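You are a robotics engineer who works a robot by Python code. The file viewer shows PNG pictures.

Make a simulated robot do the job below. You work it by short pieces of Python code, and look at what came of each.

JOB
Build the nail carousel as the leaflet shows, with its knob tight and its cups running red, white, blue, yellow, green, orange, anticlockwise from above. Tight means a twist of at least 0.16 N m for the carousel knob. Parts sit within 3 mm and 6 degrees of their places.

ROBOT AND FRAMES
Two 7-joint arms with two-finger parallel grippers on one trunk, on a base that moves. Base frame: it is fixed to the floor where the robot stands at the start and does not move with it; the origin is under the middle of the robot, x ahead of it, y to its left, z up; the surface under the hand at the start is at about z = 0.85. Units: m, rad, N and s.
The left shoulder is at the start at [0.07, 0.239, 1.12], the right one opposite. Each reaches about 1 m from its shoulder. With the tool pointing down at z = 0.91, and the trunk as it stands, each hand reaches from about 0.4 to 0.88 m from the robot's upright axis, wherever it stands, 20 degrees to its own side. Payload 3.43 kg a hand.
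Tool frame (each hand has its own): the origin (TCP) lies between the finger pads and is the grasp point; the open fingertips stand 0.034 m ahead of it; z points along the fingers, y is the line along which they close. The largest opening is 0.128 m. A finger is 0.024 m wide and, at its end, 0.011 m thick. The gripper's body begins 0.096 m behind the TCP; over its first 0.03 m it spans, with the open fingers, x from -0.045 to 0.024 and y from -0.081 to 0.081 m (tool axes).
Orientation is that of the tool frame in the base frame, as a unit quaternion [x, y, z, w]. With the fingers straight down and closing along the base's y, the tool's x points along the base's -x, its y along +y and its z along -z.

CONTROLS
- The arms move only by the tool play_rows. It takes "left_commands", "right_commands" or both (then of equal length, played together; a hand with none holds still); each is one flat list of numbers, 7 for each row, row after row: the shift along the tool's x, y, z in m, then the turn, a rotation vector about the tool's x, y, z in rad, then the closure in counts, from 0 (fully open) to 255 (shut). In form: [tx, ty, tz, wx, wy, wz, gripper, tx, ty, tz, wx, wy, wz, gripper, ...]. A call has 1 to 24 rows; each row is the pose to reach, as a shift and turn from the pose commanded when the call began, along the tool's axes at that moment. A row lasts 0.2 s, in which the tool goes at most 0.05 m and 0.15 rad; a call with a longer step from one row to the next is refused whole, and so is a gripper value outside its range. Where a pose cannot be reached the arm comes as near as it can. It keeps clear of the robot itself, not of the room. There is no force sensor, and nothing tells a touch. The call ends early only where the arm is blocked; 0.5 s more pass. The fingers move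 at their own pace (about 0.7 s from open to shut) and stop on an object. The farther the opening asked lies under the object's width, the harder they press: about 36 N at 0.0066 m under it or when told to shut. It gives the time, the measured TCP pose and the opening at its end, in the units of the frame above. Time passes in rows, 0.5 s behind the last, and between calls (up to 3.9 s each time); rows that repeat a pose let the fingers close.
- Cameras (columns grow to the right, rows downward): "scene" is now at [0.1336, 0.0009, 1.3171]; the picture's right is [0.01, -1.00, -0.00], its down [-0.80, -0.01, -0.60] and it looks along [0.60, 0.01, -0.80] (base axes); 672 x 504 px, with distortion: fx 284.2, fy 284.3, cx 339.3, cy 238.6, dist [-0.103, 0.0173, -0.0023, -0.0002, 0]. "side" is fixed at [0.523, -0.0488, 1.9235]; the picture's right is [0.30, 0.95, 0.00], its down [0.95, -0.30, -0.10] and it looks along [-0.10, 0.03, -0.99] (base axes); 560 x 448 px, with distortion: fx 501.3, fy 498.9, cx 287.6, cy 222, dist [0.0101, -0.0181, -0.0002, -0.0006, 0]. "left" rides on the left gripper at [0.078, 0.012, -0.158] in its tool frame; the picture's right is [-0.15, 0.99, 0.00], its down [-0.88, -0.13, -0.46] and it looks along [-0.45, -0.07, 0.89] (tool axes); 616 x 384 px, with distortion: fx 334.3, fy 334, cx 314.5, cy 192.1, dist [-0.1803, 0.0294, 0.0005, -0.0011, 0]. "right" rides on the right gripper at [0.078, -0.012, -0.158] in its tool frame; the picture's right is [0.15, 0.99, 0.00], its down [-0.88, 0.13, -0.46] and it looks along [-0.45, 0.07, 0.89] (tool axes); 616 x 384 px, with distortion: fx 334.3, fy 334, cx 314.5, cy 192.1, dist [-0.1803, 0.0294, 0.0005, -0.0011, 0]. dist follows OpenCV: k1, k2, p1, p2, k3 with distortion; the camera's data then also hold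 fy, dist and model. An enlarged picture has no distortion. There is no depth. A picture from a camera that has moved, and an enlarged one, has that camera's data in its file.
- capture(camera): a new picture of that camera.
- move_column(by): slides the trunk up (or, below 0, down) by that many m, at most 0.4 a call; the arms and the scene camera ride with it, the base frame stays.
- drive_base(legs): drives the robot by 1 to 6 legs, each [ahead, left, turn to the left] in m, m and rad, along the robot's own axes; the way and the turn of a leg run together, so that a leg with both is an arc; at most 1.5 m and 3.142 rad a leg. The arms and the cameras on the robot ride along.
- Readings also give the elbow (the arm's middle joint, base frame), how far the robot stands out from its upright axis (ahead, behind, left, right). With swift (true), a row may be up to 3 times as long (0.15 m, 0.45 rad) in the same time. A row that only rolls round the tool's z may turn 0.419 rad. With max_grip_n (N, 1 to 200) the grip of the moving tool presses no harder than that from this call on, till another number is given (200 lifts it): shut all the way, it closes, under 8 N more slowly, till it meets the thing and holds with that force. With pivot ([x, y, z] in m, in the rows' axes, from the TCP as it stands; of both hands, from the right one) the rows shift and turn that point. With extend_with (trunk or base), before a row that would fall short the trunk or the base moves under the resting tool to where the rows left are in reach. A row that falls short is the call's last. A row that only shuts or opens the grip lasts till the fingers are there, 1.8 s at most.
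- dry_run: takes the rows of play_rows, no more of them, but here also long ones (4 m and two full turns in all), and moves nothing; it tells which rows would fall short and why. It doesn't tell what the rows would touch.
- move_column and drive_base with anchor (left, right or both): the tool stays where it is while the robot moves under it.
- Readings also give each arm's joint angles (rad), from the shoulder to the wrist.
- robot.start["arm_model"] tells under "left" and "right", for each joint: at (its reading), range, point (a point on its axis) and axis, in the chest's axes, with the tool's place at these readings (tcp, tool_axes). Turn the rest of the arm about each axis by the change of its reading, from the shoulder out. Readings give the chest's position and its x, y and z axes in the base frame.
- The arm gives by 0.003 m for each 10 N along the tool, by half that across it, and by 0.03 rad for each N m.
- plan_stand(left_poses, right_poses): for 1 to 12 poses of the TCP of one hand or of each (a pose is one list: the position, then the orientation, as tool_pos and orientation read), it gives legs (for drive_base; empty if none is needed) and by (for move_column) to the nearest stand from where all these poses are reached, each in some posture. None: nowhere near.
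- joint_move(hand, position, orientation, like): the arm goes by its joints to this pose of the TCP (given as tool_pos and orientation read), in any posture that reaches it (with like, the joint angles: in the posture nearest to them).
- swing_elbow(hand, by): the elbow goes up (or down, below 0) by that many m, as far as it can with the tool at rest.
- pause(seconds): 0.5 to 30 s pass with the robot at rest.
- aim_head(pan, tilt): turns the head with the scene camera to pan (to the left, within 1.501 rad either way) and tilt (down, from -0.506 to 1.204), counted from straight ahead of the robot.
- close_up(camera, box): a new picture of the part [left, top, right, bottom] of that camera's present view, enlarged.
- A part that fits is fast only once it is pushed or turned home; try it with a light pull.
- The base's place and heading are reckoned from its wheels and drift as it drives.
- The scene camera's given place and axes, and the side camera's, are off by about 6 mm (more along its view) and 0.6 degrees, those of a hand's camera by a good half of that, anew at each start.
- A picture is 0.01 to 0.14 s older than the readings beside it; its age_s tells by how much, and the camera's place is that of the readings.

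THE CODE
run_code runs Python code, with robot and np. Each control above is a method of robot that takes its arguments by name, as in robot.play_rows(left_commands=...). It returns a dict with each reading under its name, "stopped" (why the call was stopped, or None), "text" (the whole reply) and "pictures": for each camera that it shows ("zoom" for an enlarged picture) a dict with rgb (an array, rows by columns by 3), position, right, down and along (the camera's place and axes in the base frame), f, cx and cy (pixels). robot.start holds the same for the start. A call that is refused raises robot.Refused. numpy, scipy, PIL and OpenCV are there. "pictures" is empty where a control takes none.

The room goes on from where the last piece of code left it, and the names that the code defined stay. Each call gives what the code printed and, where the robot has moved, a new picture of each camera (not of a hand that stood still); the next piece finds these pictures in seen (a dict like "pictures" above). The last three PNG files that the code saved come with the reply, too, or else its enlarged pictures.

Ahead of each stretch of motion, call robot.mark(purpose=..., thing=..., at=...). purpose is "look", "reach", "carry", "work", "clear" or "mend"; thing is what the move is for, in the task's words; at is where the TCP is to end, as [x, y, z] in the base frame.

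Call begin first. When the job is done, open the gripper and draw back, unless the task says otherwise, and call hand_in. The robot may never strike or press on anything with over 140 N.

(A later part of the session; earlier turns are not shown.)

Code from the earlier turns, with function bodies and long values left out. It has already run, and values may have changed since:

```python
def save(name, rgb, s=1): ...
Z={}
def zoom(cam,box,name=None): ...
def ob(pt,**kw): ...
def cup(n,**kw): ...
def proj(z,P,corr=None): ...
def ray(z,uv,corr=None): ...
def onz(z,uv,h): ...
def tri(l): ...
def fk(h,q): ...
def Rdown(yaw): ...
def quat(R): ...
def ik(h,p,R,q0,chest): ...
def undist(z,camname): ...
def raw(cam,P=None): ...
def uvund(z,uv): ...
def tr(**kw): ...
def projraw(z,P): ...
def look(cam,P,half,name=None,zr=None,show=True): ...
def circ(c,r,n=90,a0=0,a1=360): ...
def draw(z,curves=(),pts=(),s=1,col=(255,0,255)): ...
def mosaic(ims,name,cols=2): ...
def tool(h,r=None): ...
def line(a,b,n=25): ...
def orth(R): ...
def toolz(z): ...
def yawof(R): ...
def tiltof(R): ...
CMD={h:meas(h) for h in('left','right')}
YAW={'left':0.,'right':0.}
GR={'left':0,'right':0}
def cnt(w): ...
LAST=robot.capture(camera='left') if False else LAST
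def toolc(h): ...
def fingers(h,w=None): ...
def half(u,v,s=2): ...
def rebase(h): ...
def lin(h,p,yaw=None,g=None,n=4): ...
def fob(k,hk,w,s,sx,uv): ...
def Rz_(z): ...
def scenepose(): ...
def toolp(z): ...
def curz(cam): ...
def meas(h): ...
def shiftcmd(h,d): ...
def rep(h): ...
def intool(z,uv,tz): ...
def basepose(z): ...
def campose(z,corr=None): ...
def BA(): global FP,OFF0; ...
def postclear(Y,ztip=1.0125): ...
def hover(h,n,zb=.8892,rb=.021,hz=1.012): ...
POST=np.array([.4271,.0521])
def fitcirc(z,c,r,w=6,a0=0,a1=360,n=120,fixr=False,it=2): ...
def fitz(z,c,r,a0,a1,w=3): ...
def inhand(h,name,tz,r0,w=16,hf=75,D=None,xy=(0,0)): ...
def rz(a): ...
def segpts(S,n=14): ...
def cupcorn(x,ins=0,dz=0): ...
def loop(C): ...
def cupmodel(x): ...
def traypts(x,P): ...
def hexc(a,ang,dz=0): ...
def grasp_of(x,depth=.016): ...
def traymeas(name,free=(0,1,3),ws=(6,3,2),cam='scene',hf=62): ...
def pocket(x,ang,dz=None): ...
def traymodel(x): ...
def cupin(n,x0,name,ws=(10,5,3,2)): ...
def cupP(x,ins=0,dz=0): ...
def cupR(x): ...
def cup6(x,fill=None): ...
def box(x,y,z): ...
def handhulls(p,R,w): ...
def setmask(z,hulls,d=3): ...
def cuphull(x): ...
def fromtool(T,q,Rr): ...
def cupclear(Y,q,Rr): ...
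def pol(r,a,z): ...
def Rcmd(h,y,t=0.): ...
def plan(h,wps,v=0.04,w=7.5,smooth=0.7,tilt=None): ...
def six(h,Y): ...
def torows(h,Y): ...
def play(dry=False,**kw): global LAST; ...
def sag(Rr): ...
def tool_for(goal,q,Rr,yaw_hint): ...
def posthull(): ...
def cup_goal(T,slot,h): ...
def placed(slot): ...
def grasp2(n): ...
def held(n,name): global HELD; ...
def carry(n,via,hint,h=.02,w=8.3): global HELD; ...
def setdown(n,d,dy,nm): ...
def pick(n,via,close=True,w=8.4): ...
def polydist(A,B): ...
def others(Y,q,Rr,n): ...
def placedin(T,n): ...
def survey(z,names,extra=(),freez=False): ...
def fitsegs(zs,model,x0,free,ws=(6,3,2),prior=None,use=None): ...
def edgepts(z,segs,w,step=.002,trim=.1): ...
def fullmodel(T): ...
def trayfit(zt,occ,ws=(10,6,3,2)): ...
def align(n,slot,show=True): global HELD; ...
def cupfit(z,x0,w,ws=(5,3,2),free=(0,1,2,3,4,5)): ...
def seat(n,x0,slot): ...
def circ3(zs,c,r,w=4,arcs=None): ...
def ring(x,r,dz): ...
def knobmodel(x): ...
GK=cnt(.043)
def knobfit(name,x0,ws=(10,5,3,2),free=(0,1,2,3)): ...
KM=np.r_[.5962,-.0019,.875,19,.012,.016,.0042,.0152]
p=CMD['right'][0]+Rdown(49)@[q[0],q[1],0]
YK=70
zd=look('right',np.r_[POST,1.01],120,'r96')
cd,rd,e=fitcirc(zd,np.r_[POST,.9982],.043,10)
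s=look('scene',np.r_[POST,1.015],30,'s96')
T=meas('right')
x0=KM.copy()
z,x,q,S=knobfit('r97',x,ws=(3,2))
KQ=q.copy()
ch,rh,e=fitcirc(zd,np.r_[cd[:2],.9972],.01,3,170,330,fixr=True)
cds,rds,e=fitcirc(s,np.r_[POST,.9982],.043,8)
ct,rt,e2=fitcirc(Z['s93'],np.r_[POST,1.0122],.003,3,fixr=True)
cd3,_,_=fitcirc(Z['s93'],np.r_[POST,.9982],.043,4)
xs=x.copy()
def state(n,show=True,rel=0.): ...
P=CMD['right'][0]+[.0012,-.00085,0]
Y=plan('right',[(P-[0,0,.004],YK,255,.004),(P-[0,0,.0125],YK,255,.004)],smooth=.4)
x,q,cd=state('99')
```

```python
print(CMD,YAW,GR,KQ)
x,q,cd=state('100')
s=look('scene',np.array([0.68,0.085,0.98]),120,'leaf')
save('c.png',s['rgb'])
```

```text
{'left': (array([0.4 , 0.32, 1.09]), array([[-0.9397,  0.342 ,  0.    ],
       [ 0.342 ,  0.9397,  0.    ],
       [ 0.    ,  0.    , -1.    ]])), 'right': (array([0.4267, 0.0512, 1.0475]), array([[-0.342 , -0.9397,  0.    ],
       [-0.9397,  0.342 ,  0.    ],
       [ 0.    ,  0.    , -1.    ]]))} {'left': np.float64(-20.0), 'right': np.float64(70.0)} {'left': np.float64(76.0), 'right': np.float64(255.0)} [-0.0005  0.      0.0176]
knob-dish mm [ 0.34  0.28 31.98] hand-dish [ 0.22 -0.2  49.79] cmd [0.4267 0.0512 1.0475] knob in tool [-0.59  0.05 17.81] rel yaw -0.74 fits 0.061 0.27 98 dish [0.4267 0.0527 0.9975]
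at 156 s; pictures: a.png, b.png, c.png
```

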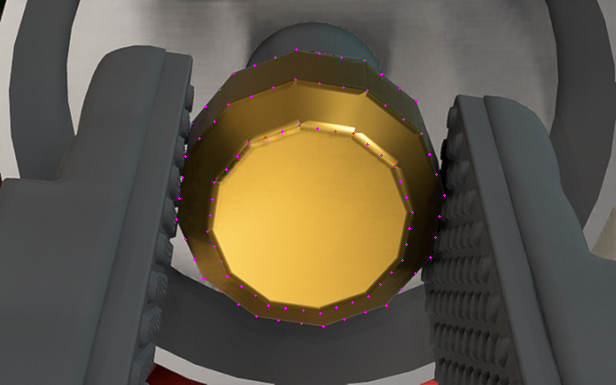

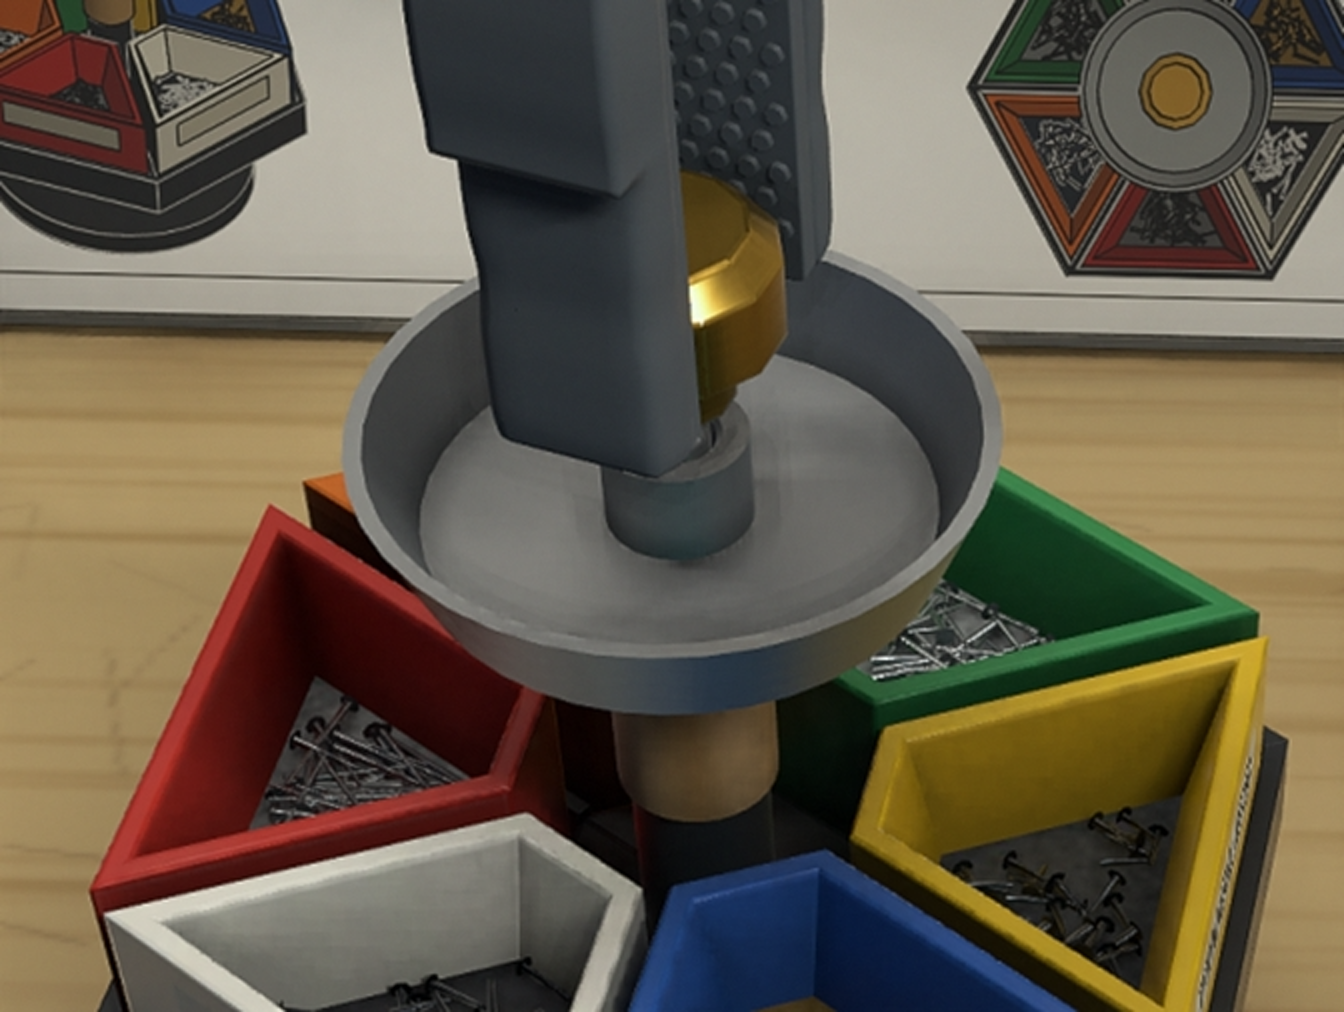

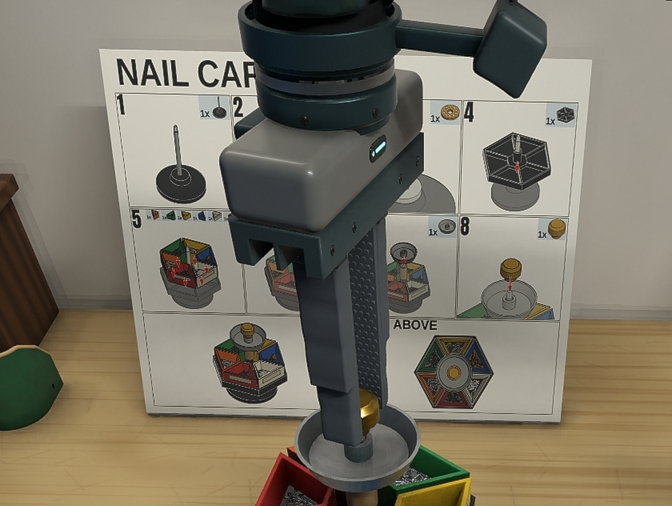

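```python
robot.mark(purpose='work',thing='knob',at=[0.4267,0.0512,1.0445])
Y=np.array([[0.4267,0.0512,z,70,255] for z in (1.0465,1.0455,1.0445)])
play(right=Y)
x,q,cd=state('101')
```

```text
right t 157.0 pos [0.4269 0.0524 1.0473] err mm [0.2 1.2 2.8] yaw 70.23 tilt [-0.0016 -0.0043] w 0.0309 q [1.861, 0.178, -1.485, 1.707, -1.271, 1.667, -2.81] chest z 1.1199
knob-dish mm [ 0.35  0.29 31.96] hand-dish [ 0.22 -0.21 49.77] cmd [0.4267 0.0512 1.0445] knob in tool [-0.6   0.04 17.81] rel yaw -0.81 fits 0.05 0.31 98 dish [0.4267 0.0526 0.9975]
at 157 s; pictures: scene, side, a.png, b.png
```

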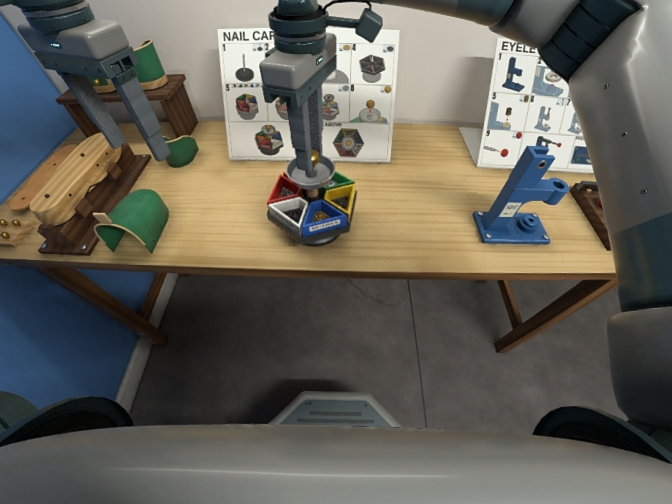

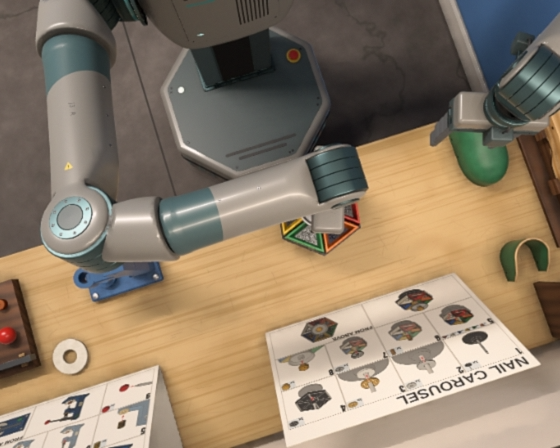

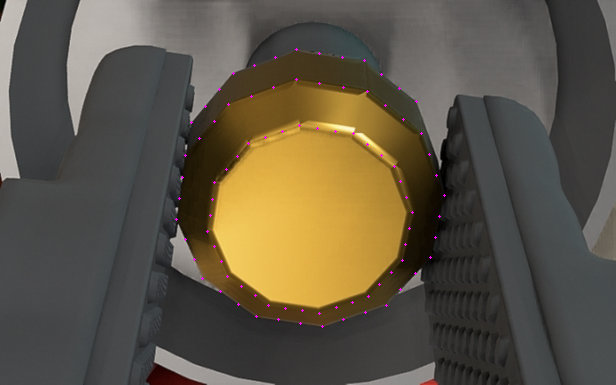

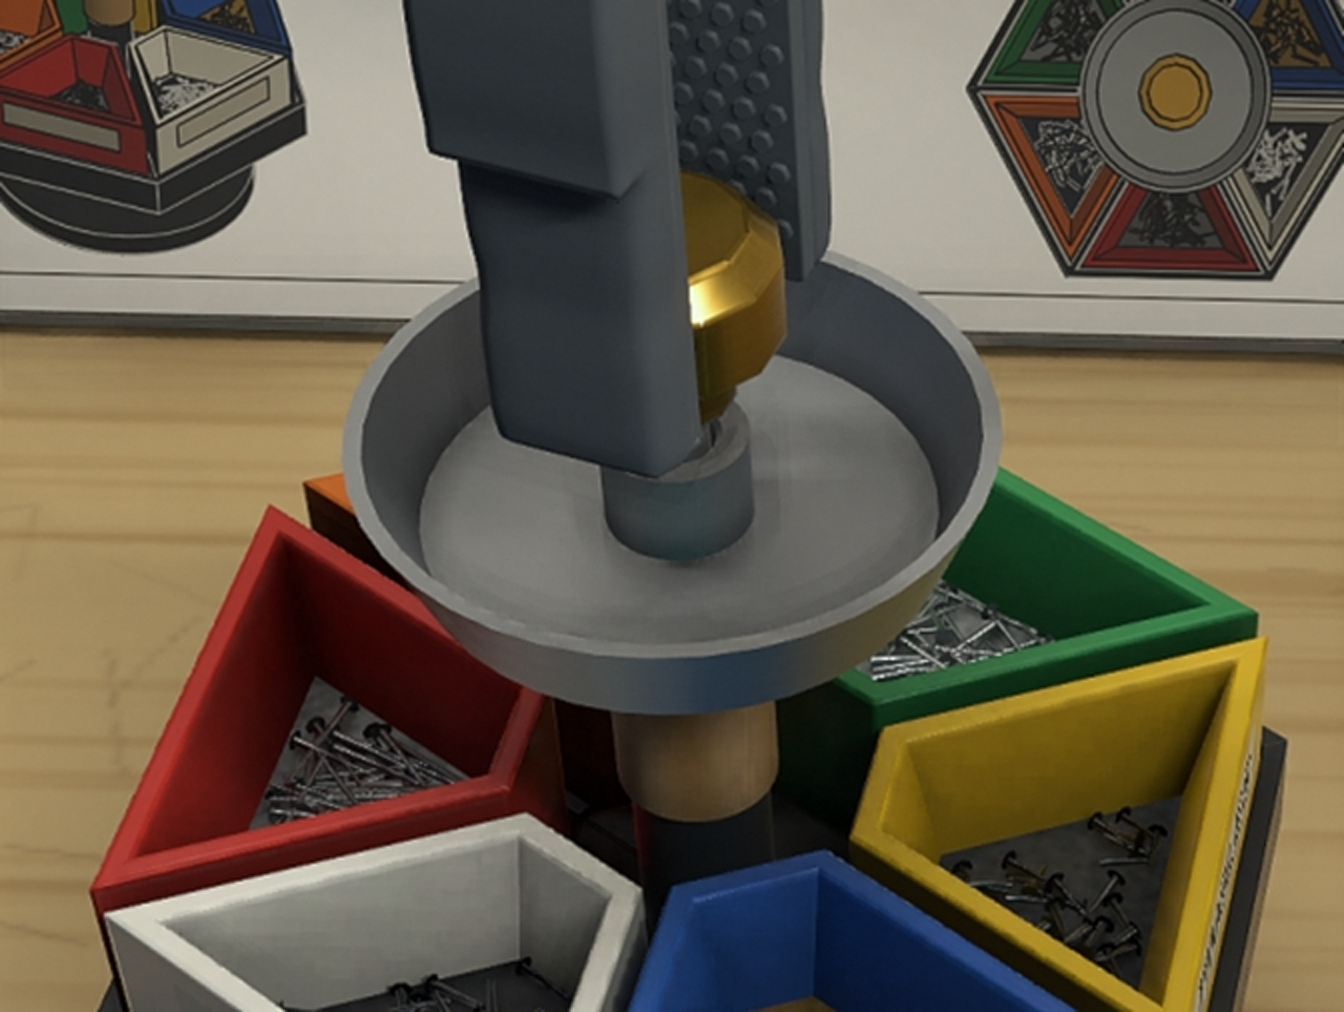

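```python
KC=np.array([0.4269,0.0518])
def screw(y0,y1,z0,z1,step=8.,g=255,off=None):
    n=int(np.ceil(abs(y1-y0)/step));off=KQ[:2] if off is None else off
    out=[]
    for i in range(1,n+1):
        y=y0+(y1-y0)*i/n;z=z0+(z1-z0)*i/n
        p=KC-(Rdown(y)@np.r_[off,0])[:2]
        out.append([p[0],p[1],z,y,g])
    return np.array(out)
Y=screw(70,-50,1.0445,1.0438)
robot.mark(purpose='work',thing='knob',at=Y[-1,:3].tolist())
play(right=Y)
x,q,cd=state('102')
```

```text
right t 160.6 pos [0.4267 0.0526 1.0479] err mm [0.1 0.4 4.1] yaw -49.94 tilt [ 0.0038 -0.0009] w 0.0308 q [2.042, 0.175, -1.717, 1.714, -1.124, 1.452, -0.789] chest z 1.1205
knob-dish mm [ 0.44  0.33 31.72] hand-dish [-0.06  0.75 49.34] cmd [0.4265 0.0522 1.0438] knob in tool [-0.58  0.07 17.63] rel yaw -1.22 fits 0.066 0.22 98 dish [0.4267 0.0519 0.9985]
at 161 s; pictures: scene, right, side, a.png, b.png
```

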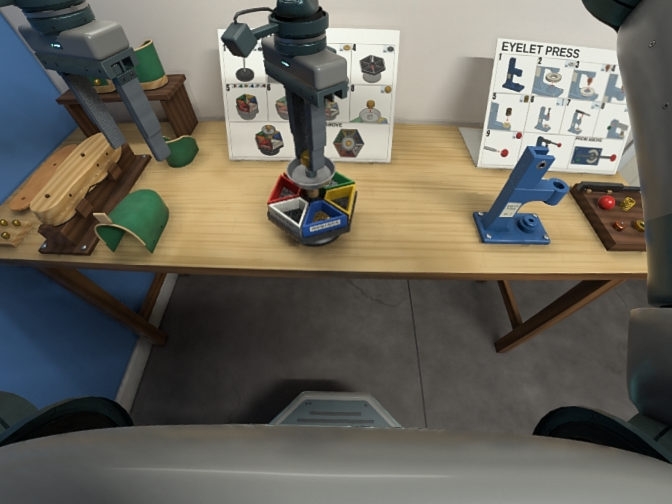

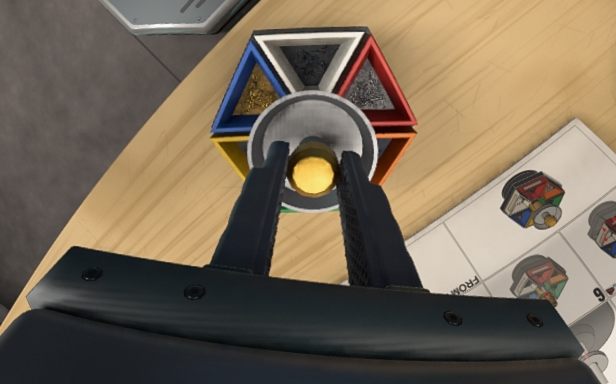

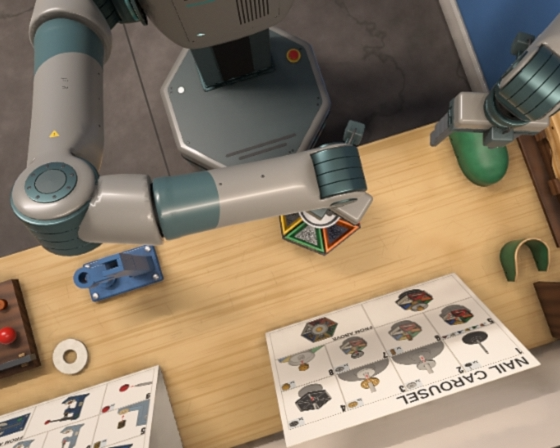

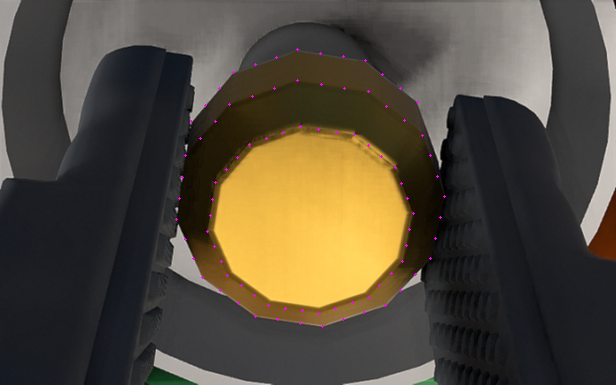

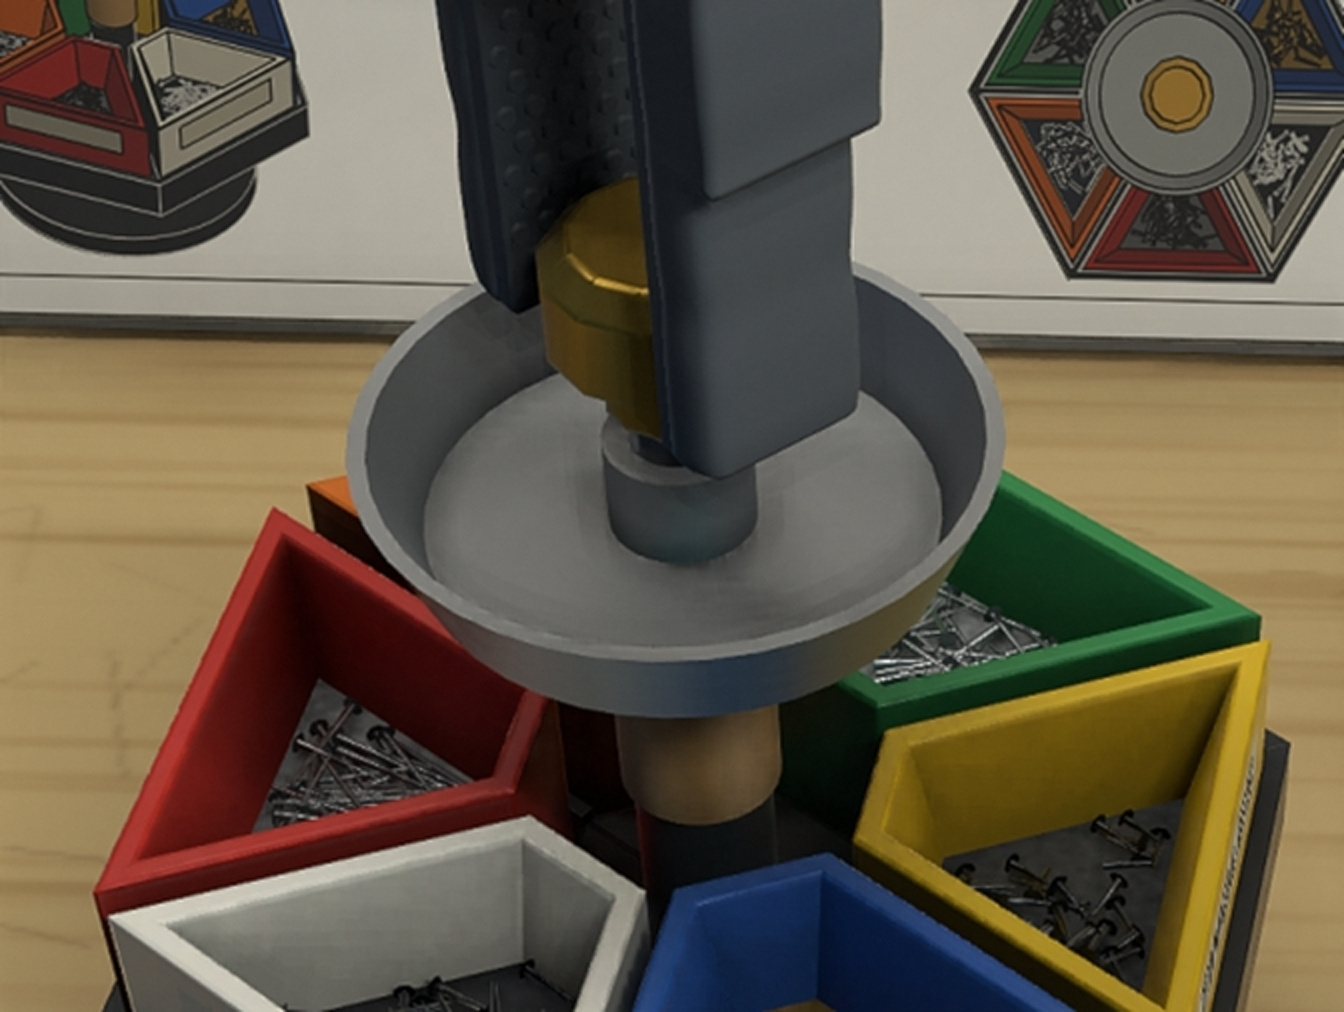

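```python
print(LAST['text'])
Y=screw(-50,-250,1.0438,1.0433)
play(right=Y,dry=True)
print([ (j['range']) for j in robot.start['arm_model']['right']['joints']] if 'joints' in robot.start['arm_model']['right'] else robot.start['arm_model']['right'])
```

```text
clock: 160.6
left_tool_pos: [0.3999, 0.3201, 1.0903]
left_orientation: [0.175, 0.985, -0.002, 0.001]
left_grip_width: 0.0902
left_joint angles: [2.077, 1.004, -1.63, 2.009, -1.168, 1.782, -2.454]
left_elbow: [0.2036, 0.5825, 1.2432]
right_tool_pos: [0.4258, 0.0523, 1.0478]
right_orientation: [0.422, 0.907, 0.0, 0.002]
right_grip_width: 0.0308
right_joint angles: [2.042, 0.175, -1.717, 1.714, -1.124, 1.452, -0.789]
right_elbow: [0.3605, -0.2817, 1.3122]
right joints allow a turn about the tool's z of: [4.538, -2.269]
trunk travel left (down, up): [-0.6, 0.34]
robot x, y, heading: [-0.0929, 0.0002, 0.003]
stands out: [0.584, 0.299, 0.659, 0.34]
chest position: [-0.0888, 0.0027, 1.1205]
chest axes: [[1.0, 0.0015, -0.0038], [-0.0015, 1.0, -0.0019], [0.0038, 0.0019, 1.0]]
head pan, tilt: [0.014, 0.922]
dry 25 every row is in reach
{'at': [1.92457, 0.71541, -1.19991, 1.92946, -1.06884, 2.00887, -1.76226], 'range': [[-1.15192, 2.96706], [-0.40143, 2.56563], [-2.56563, 2.56563], [0.03491, 2.51327], [-2.86234, 2.86234], [-2.00713, 2.00713], [-3.00197, 3.00197]], 'point': [[0.0652, -0.1631, 0.0007], [0.0652, -0.2393, 0.0007], [0.156, -0.3236, 0.0347], [0.3826, -0.4973, 0.1321], [0.4275, -0.4135, 0.1924], [0.4662, -0.21, 0.2898], [0.4666, -0.21, 0.2348]], 'axis': [[0.0, -1.0, 0.0002], [0.3505, -0.0001, -0.9366], [0.7069, -0.6559, 0.2646], [-0.5493, -0.2734, 0.7896], [0.1691, 0.889, 0.4255], [-0.9817, 0.1903, -0.0076], [0.0077, -0.0001, -1.0]], 'slides': [False, False, False, False, False, False, False], 'tcp': [0.468, -0.21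, 0.0538], 'tool_axes': [[-1.0, 0.0, -0.0077], [0.0, 1.0, -0.0001], [0.0077, -0.0001, -1.0]]}
at 161 s; pictures: scene, side
```

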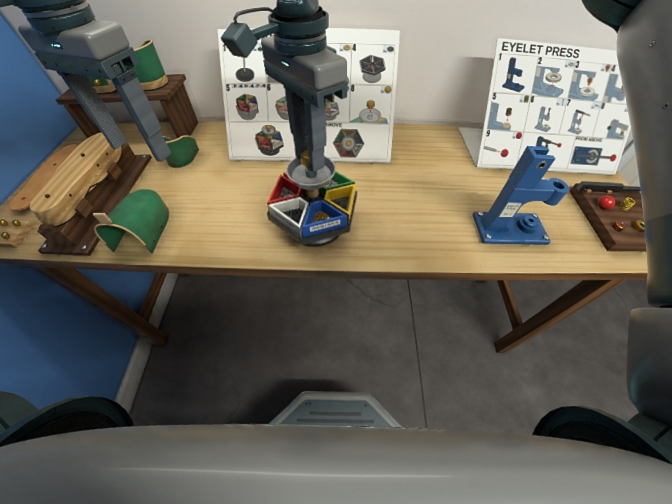

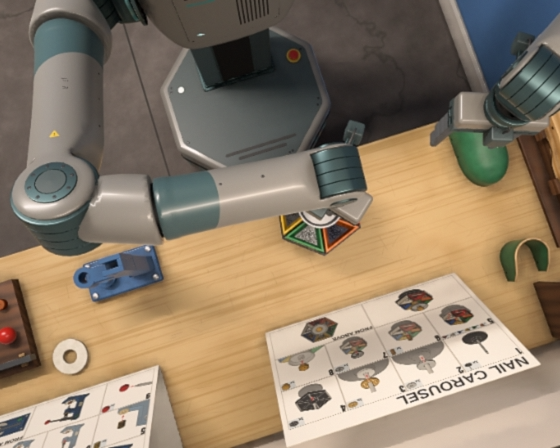

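```python
Y=screw(-50,-260,1.0438,1.0434,step=8.4)
Y=screw(-50,-260,1.0438,1.0434,step=8.4)
print(len(Y))
robot.mark(purpose='work',thing='knob',at=Y[-1,:3].tolist())
play(right=Y)
x,q,cd=state('103')
print(LAST['text'])
```

```text
25
right t 166.8 pos [0.4268 0.0507 1.0464] err mm [-0.2 -0.6  3. ] yaw 100.0 tilt [-0.0008  0.0014] w 0.0308 q [2.491, -0.045, -2.328, 1.71, -0.52, 0.984, 2.419] chest z 1.1202
knob-dish mm [ 0.33  0.28 30.7 ] hand-dish [ 0.51 -0.46 48.61] cmd [0.427  0.0513 1.0434] knob in tool [-0.73  0.04 17.9 ] rel yaw -1.27 fits 0.071 0.36 98 dish [0.4263 0.0511 0.9978]
clock: 166.8
left_tool_pos: [0.3998, 0.3198, 1.0904]
left_orientation: [0.175, 0.985, -0.002, 0.001]
left_grip_width: 0.0902
left_joint angles: [2.079, 1.004, -1.63, 2.007, -1.168, 1.784, -2.454]
left_elbow: [0.2027, 0.5812, 1.2455]
right_tool_pos: [0.4271, 0.0491, 1.0462]
right_orientation: [0.766, -0.643, -0.001, 0.0]
right_grip_width: 0.0308
right_joint angles: [2.491, -0.045, -2.328, 1.71, -0.52, 0.984, 2.419]
right_elbow: [0.2535, -0.1964, 1.4463]
right joints allow a turn about the tool's z of: [0.873, -5.934]
trunk travel left (down, up): [-0.6, 0.34]
robot x, y, heading: [-0.0929, 0.0002, 0.003]
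stands out: [0.588, 0.299, 0.659, 0.306]
chest position: [-0.0886, 0.0017, 1.1202]
chest axes: [[1.0, 0.0014, -0.0033], [-0.0014, 1.0, -0.0017], [0.0033, 0.0017, 1.0]]
head pan, tilt: [0.014, 0.922]
at 167 s; pictures: scene, right, side, a.png, b.png
```

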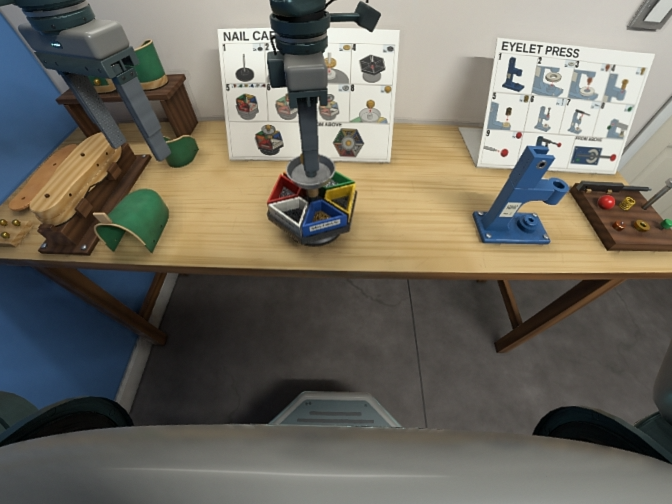

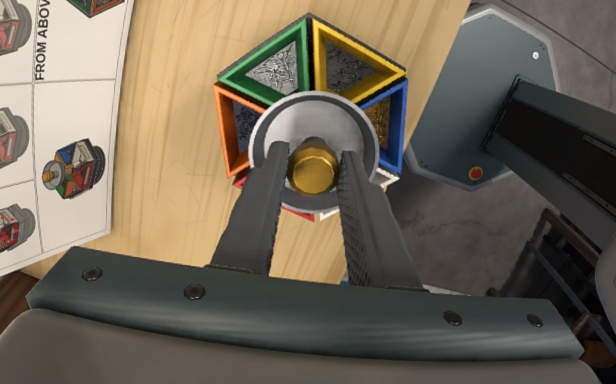

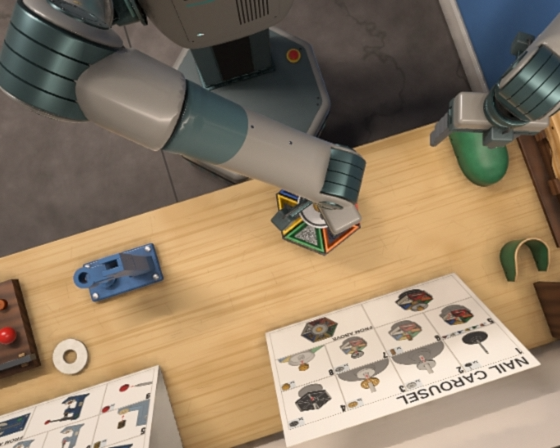

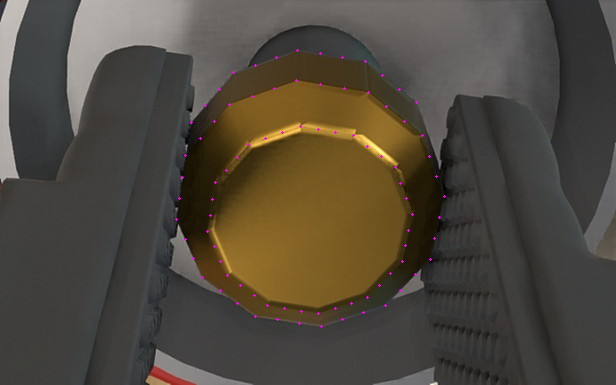

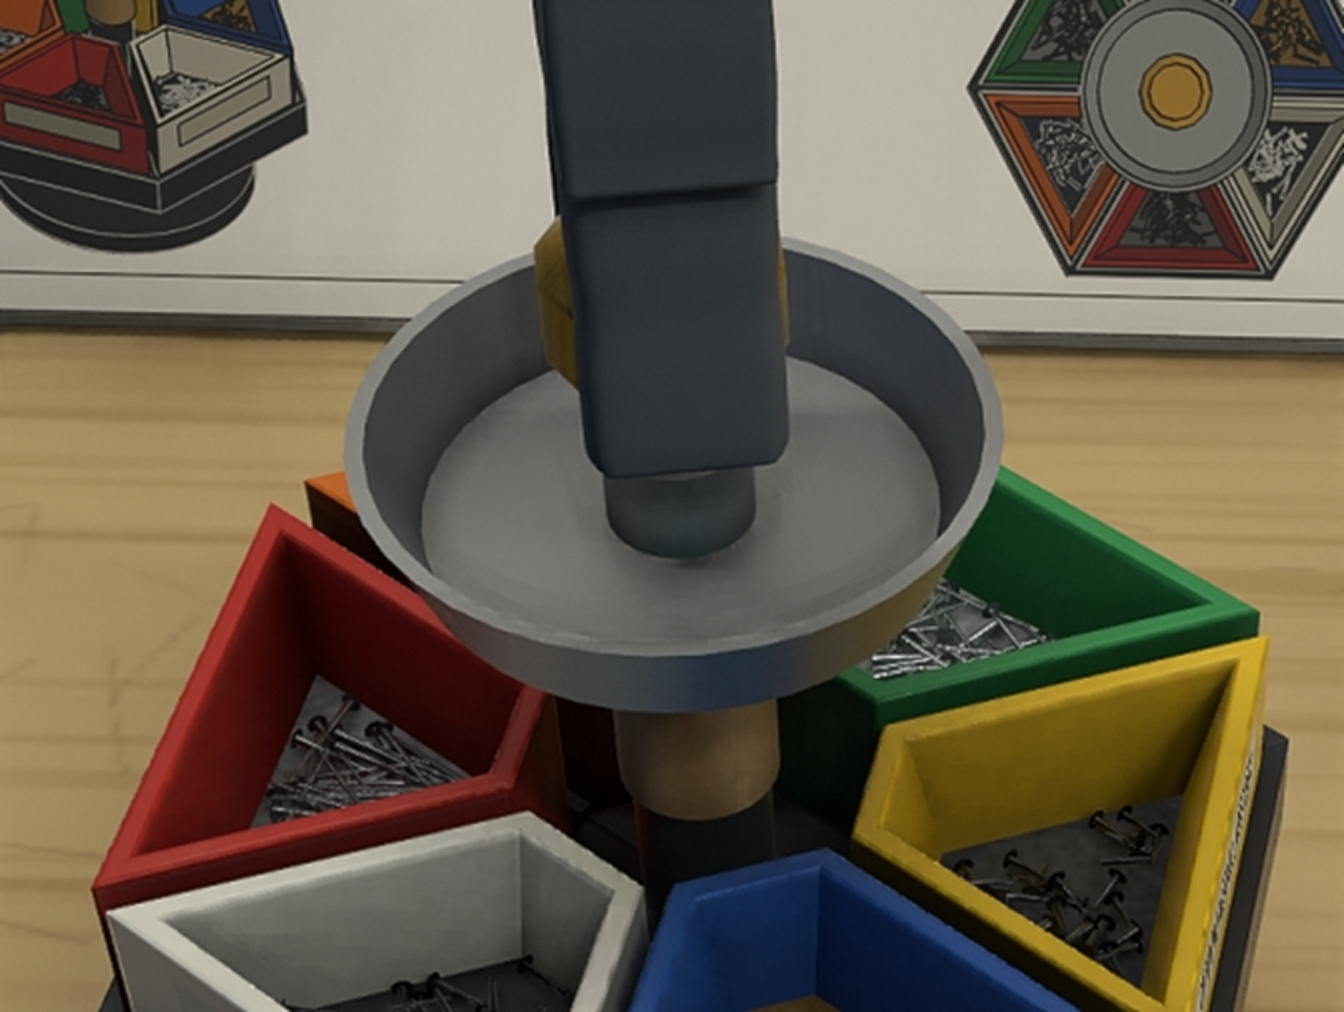

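```python
KC=np.array([0.4269,0.0520])
def ramp(n,r=3):
    v=np.minimum(1,np.minimum(np.arange(1,n+1),np.arange(n,0,-1))/r);return np.cumsum(v)/v.sum()
def roll(p,y0,y1,n,g,r=3): return np.array([[*p,y0+(y1-y0)*s,g] for s in ramp(n,r)])
p0=CMD['right'][0].copy();p1=np.r_[KC,1.0445]
Y=np.vstack([[*p0,-260,GK],[*p1,-252,GK],roll(p1,-252,70,16,GK,2)])
print(np.abs(np.diff(Y[:,3])).max())
robot.mark(purpose='work',thing='knob',at=p1.tolist())
play(right=Y)
KQ=np.array([0,0,0.0158])
x,q,cd=state('104')
sb=look('scene',np.array([0.385,0.04,0.856]),45,'base0');save('c.png',draw(sb,s=2))
```

```text
21.466666666666697
right t 171.3 pos [0.4261 0.052  1.0458] err mm [-0.8 -0.   1.3] yaw 70.0 tilt [-0.0009  0.0027] w 0.0427 q [1.822, 0.178, -1.44, 1.714, -1.3, 1.7, -2.791] chest z 1.1193
knob-dish mm [ 0.27  0.17 31.11] hand-dish [ 0.06 -0.22 47.45] cmd [0.4269 0.052  1.0445] knob in tool [-0.41 -0.09 16.34] rel yaw -1.35 fits 0.063 0.42 112 dish [0.4261 0.0522 0.9983]
at 171 s; pictures: scene, right, side, a.png, b.png, c.png
```

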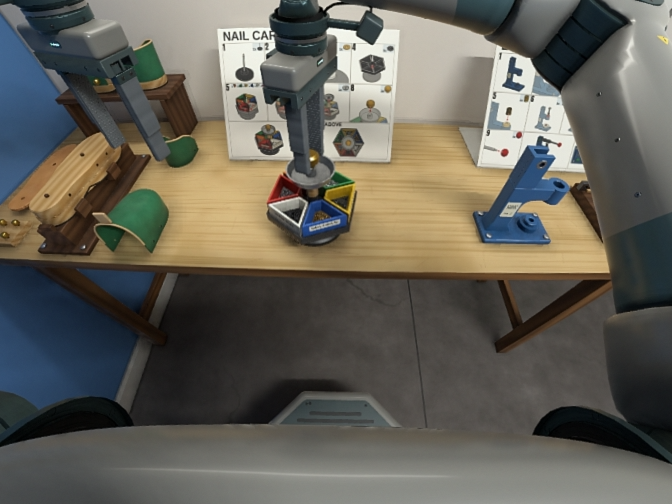

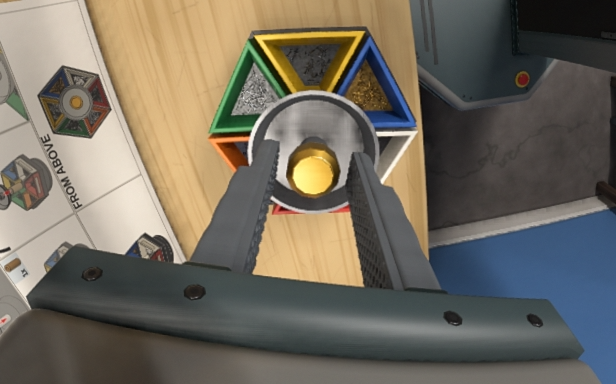

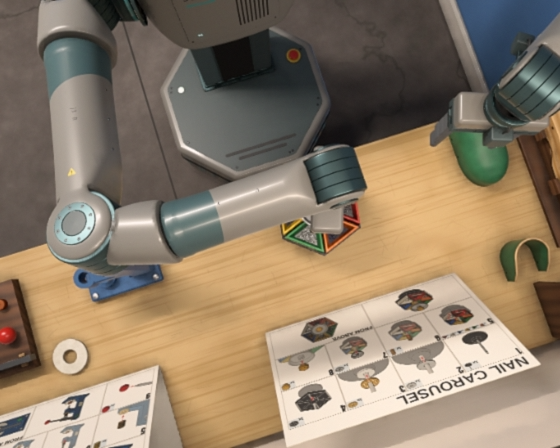

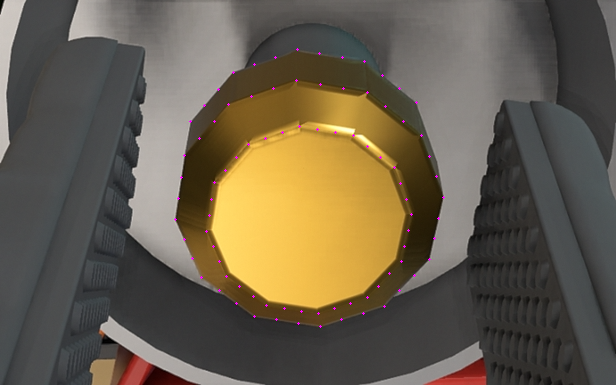

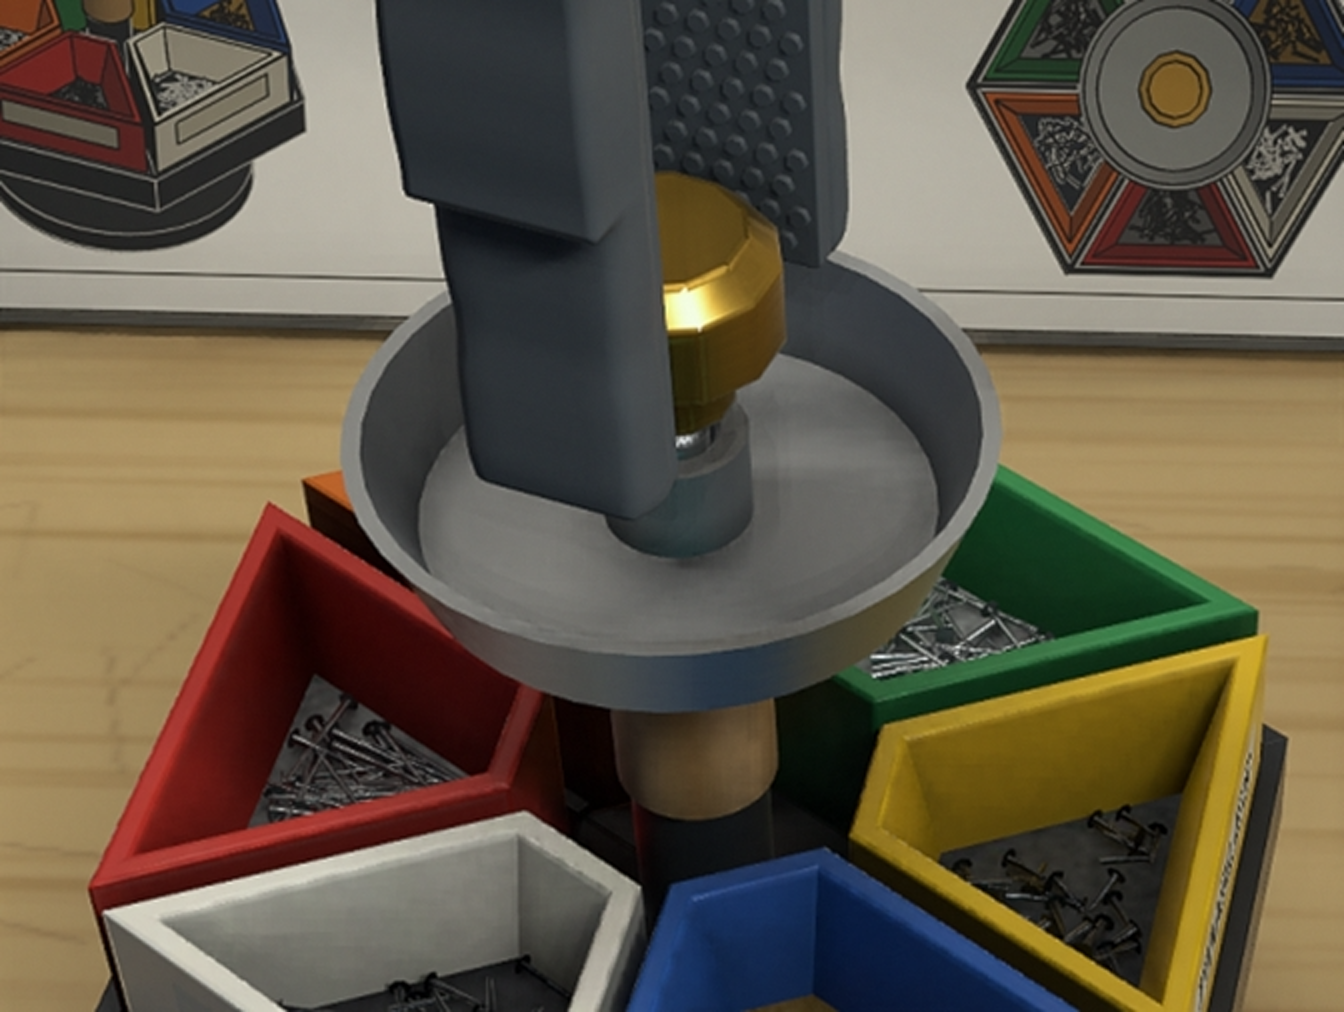

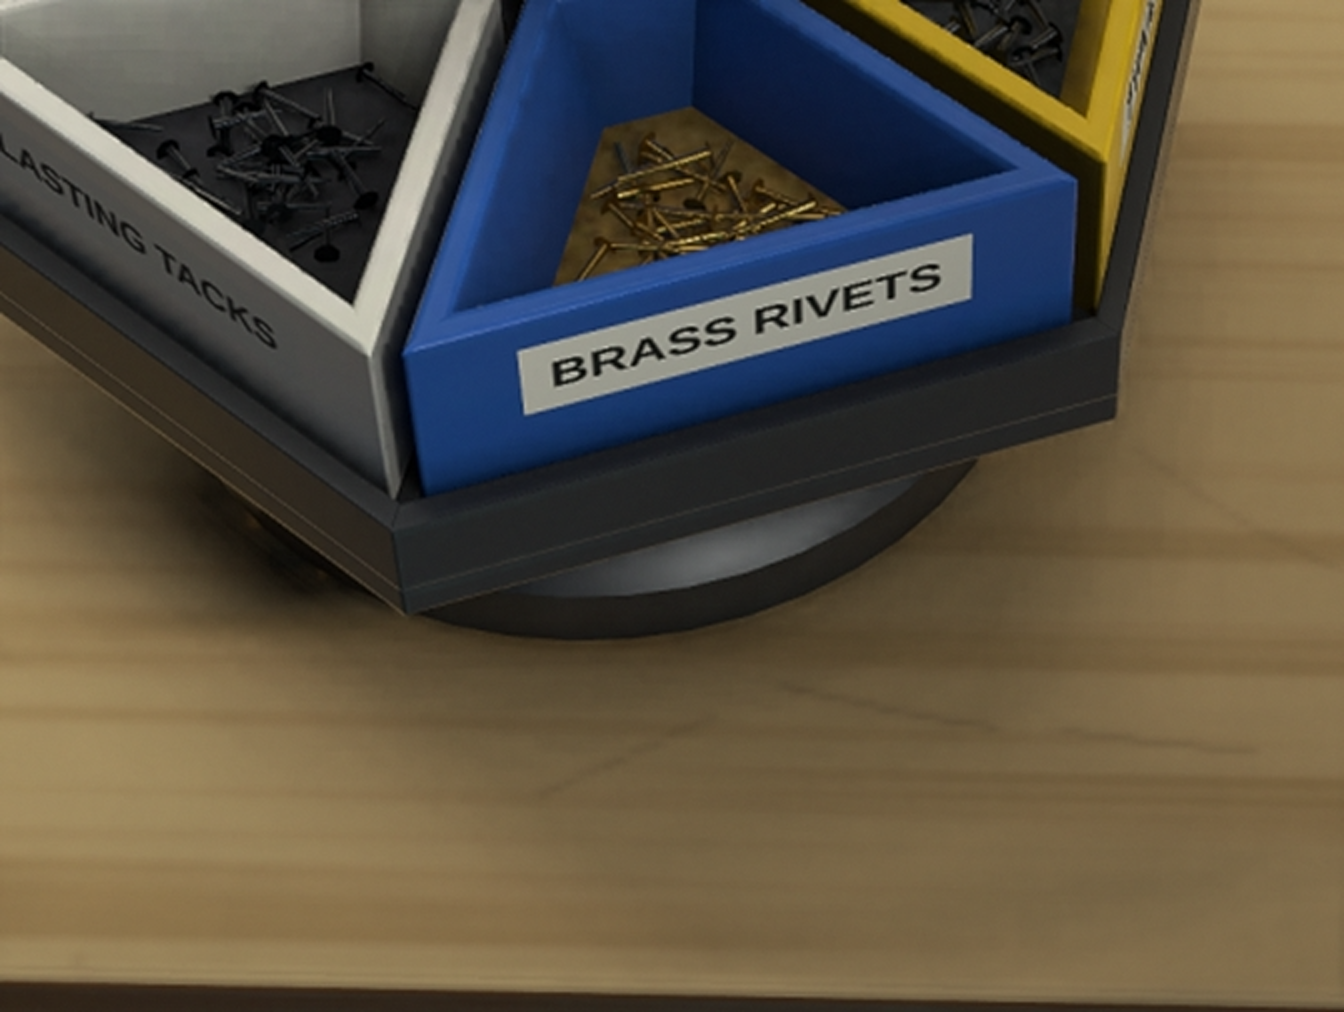

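```python
p0=CMD['right'][0].copy();p1=p0-[0,0,.0013]
Y=np.vstack([[*p0,70,255],[*p1,64,255],roll(p1,64,-290,22,255,3)])
print(len(Y),np.abs(np.diff(Y[:,3])).max())
robot.mark(purpose='work',thing='knob',at=p1.tolist())
play(right=Y,max_grip_n=15)
x,q,cd=state('105')
```

```text
24 17.700000000000045
right t 177.5 pos [0.4261 0.0519 1.0443] err mm [-0.8 -0.1  1.1] yaw 70.23 tilt [0.0052 0.0018] w 0.0303 q [2.541, -0.098, -2.405, 1.721, -0.414, 0.932, 2.85] chest z 1.12
knob-dish mm [ 0.32  0.23 29.89] hand-dish [ 0.09 -0.25 46.  ] cmd [0.4269 0.052  1.0432] knob in tool [-0.47  0.01 16.11] rel yaw -2.56 fits 0.054 0.32 97 dish [0.426  0.0521 0.9983]
at 178 s; pictures: scene, right, side, a.png, b.png
```

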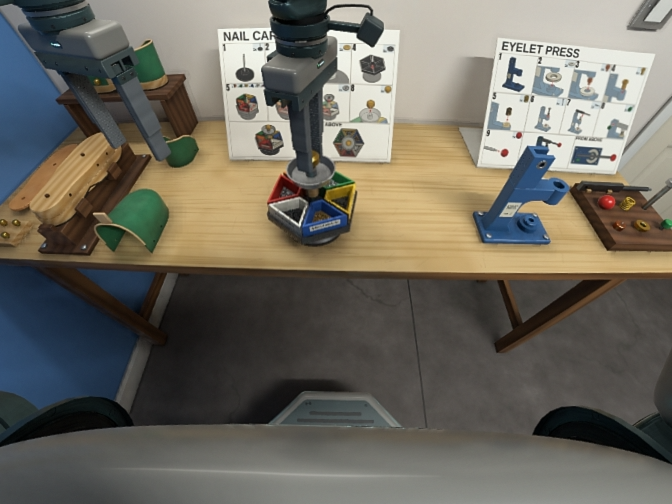

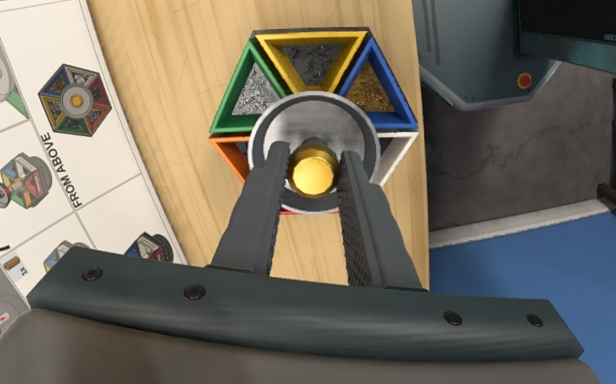

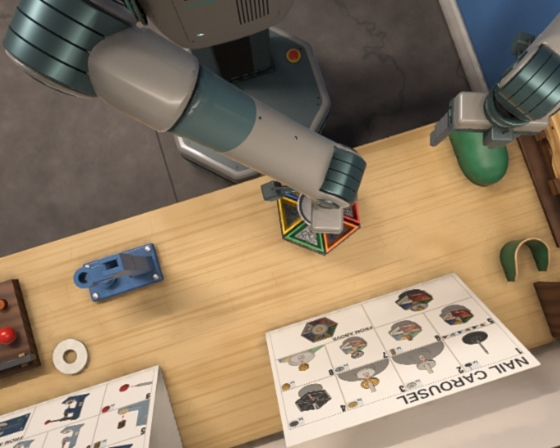

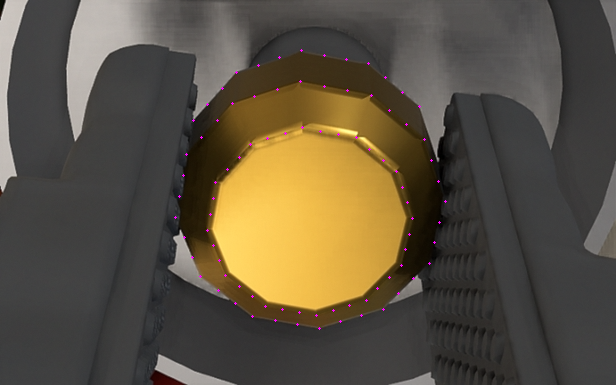

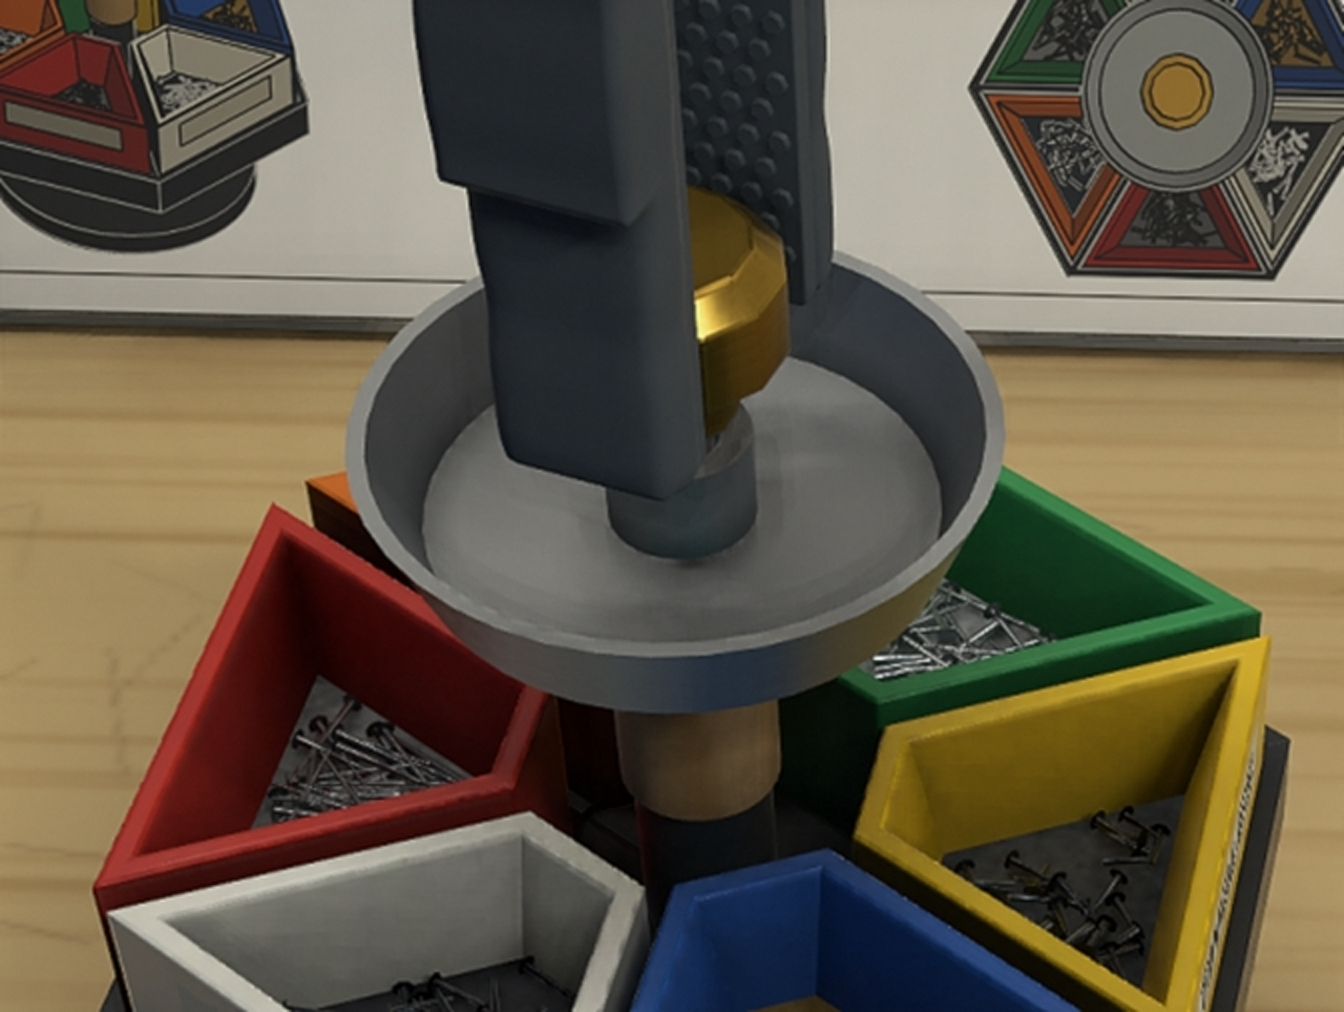

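```python
HIST=[29.89]
def back(yA,dz=0.):
    p0=CMD['right'][0].copy();y0=YAW['right'];n=int(np.ceil(abs(yA-y0)/22.5))+1
    Y=np.vstack([[*p0,y0,GK],roll(p0,y0,yA,n,GK,2)])
    robot.mark(purpose='work',thing='knob',at=p0.tolist());play(right=Y)
def turn(yB,dz,F=15,n=None):
    p0=CMD['right'][0].copy();y0=YAW['right'];p1=p0-[0,0,dz];n=n or min(22,int(np.ceil(abs(yB-y0)/18))+2)
    Y=np.vstack([[*p0,y0,255],[*p1,y0-6,255],roll(p1,y0-6,yB,n,255,3)])
    robot.mark(purpose='work',thing='knob',at=p1.tolist());play(right=Y,max_grip_n=F)
for i in (106,107):
    back(69);turn(-291,.00125)
    x,q,cd=state(str(i));h=(x[2]-cd[2])*1e3;HIST.append(round(h,2));KQ=q.copy()
    if HIST[-2]-h<0.85: print('small drop');break
print(HIST)
```

```text
right t 182.0 pos [0.4254 0.0528 1.0433] err mm [-1.5  0.8  0.1] yaw 69.16 tilt [-0.001  -0.0007] w 0.0434 q [1.813, 0.176, -1.438, 1.719, -1.311, 1.703, -2.77] chest z 1.1206
right t 188.3 pos [0.4264 0.0528 1.0415] err mm [-0.5  0.8 -0.4] yaw 69.24 tilt [-0.0008  0.0012] w 0.0303 q [2.527, -0.091, -2.393, 1.717, -0.431, 0.941, 2.882] chest z 1.1193
knob-dish mm [-0.89 -0.88 35.25] hand-dish [-0.85 -1.03 50.54] cmd [0.4269 0.052  1.0419] knob in tool [-0.11  0.07 15.29] rel yaw -2.52 fits 0.316 0.34 96 dish [0.4273 0.0539 0.991 ]
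small drop
[29.89, np.float64(35.25)]
at 188 s; pictures: scene, side, a.png, b.png
```

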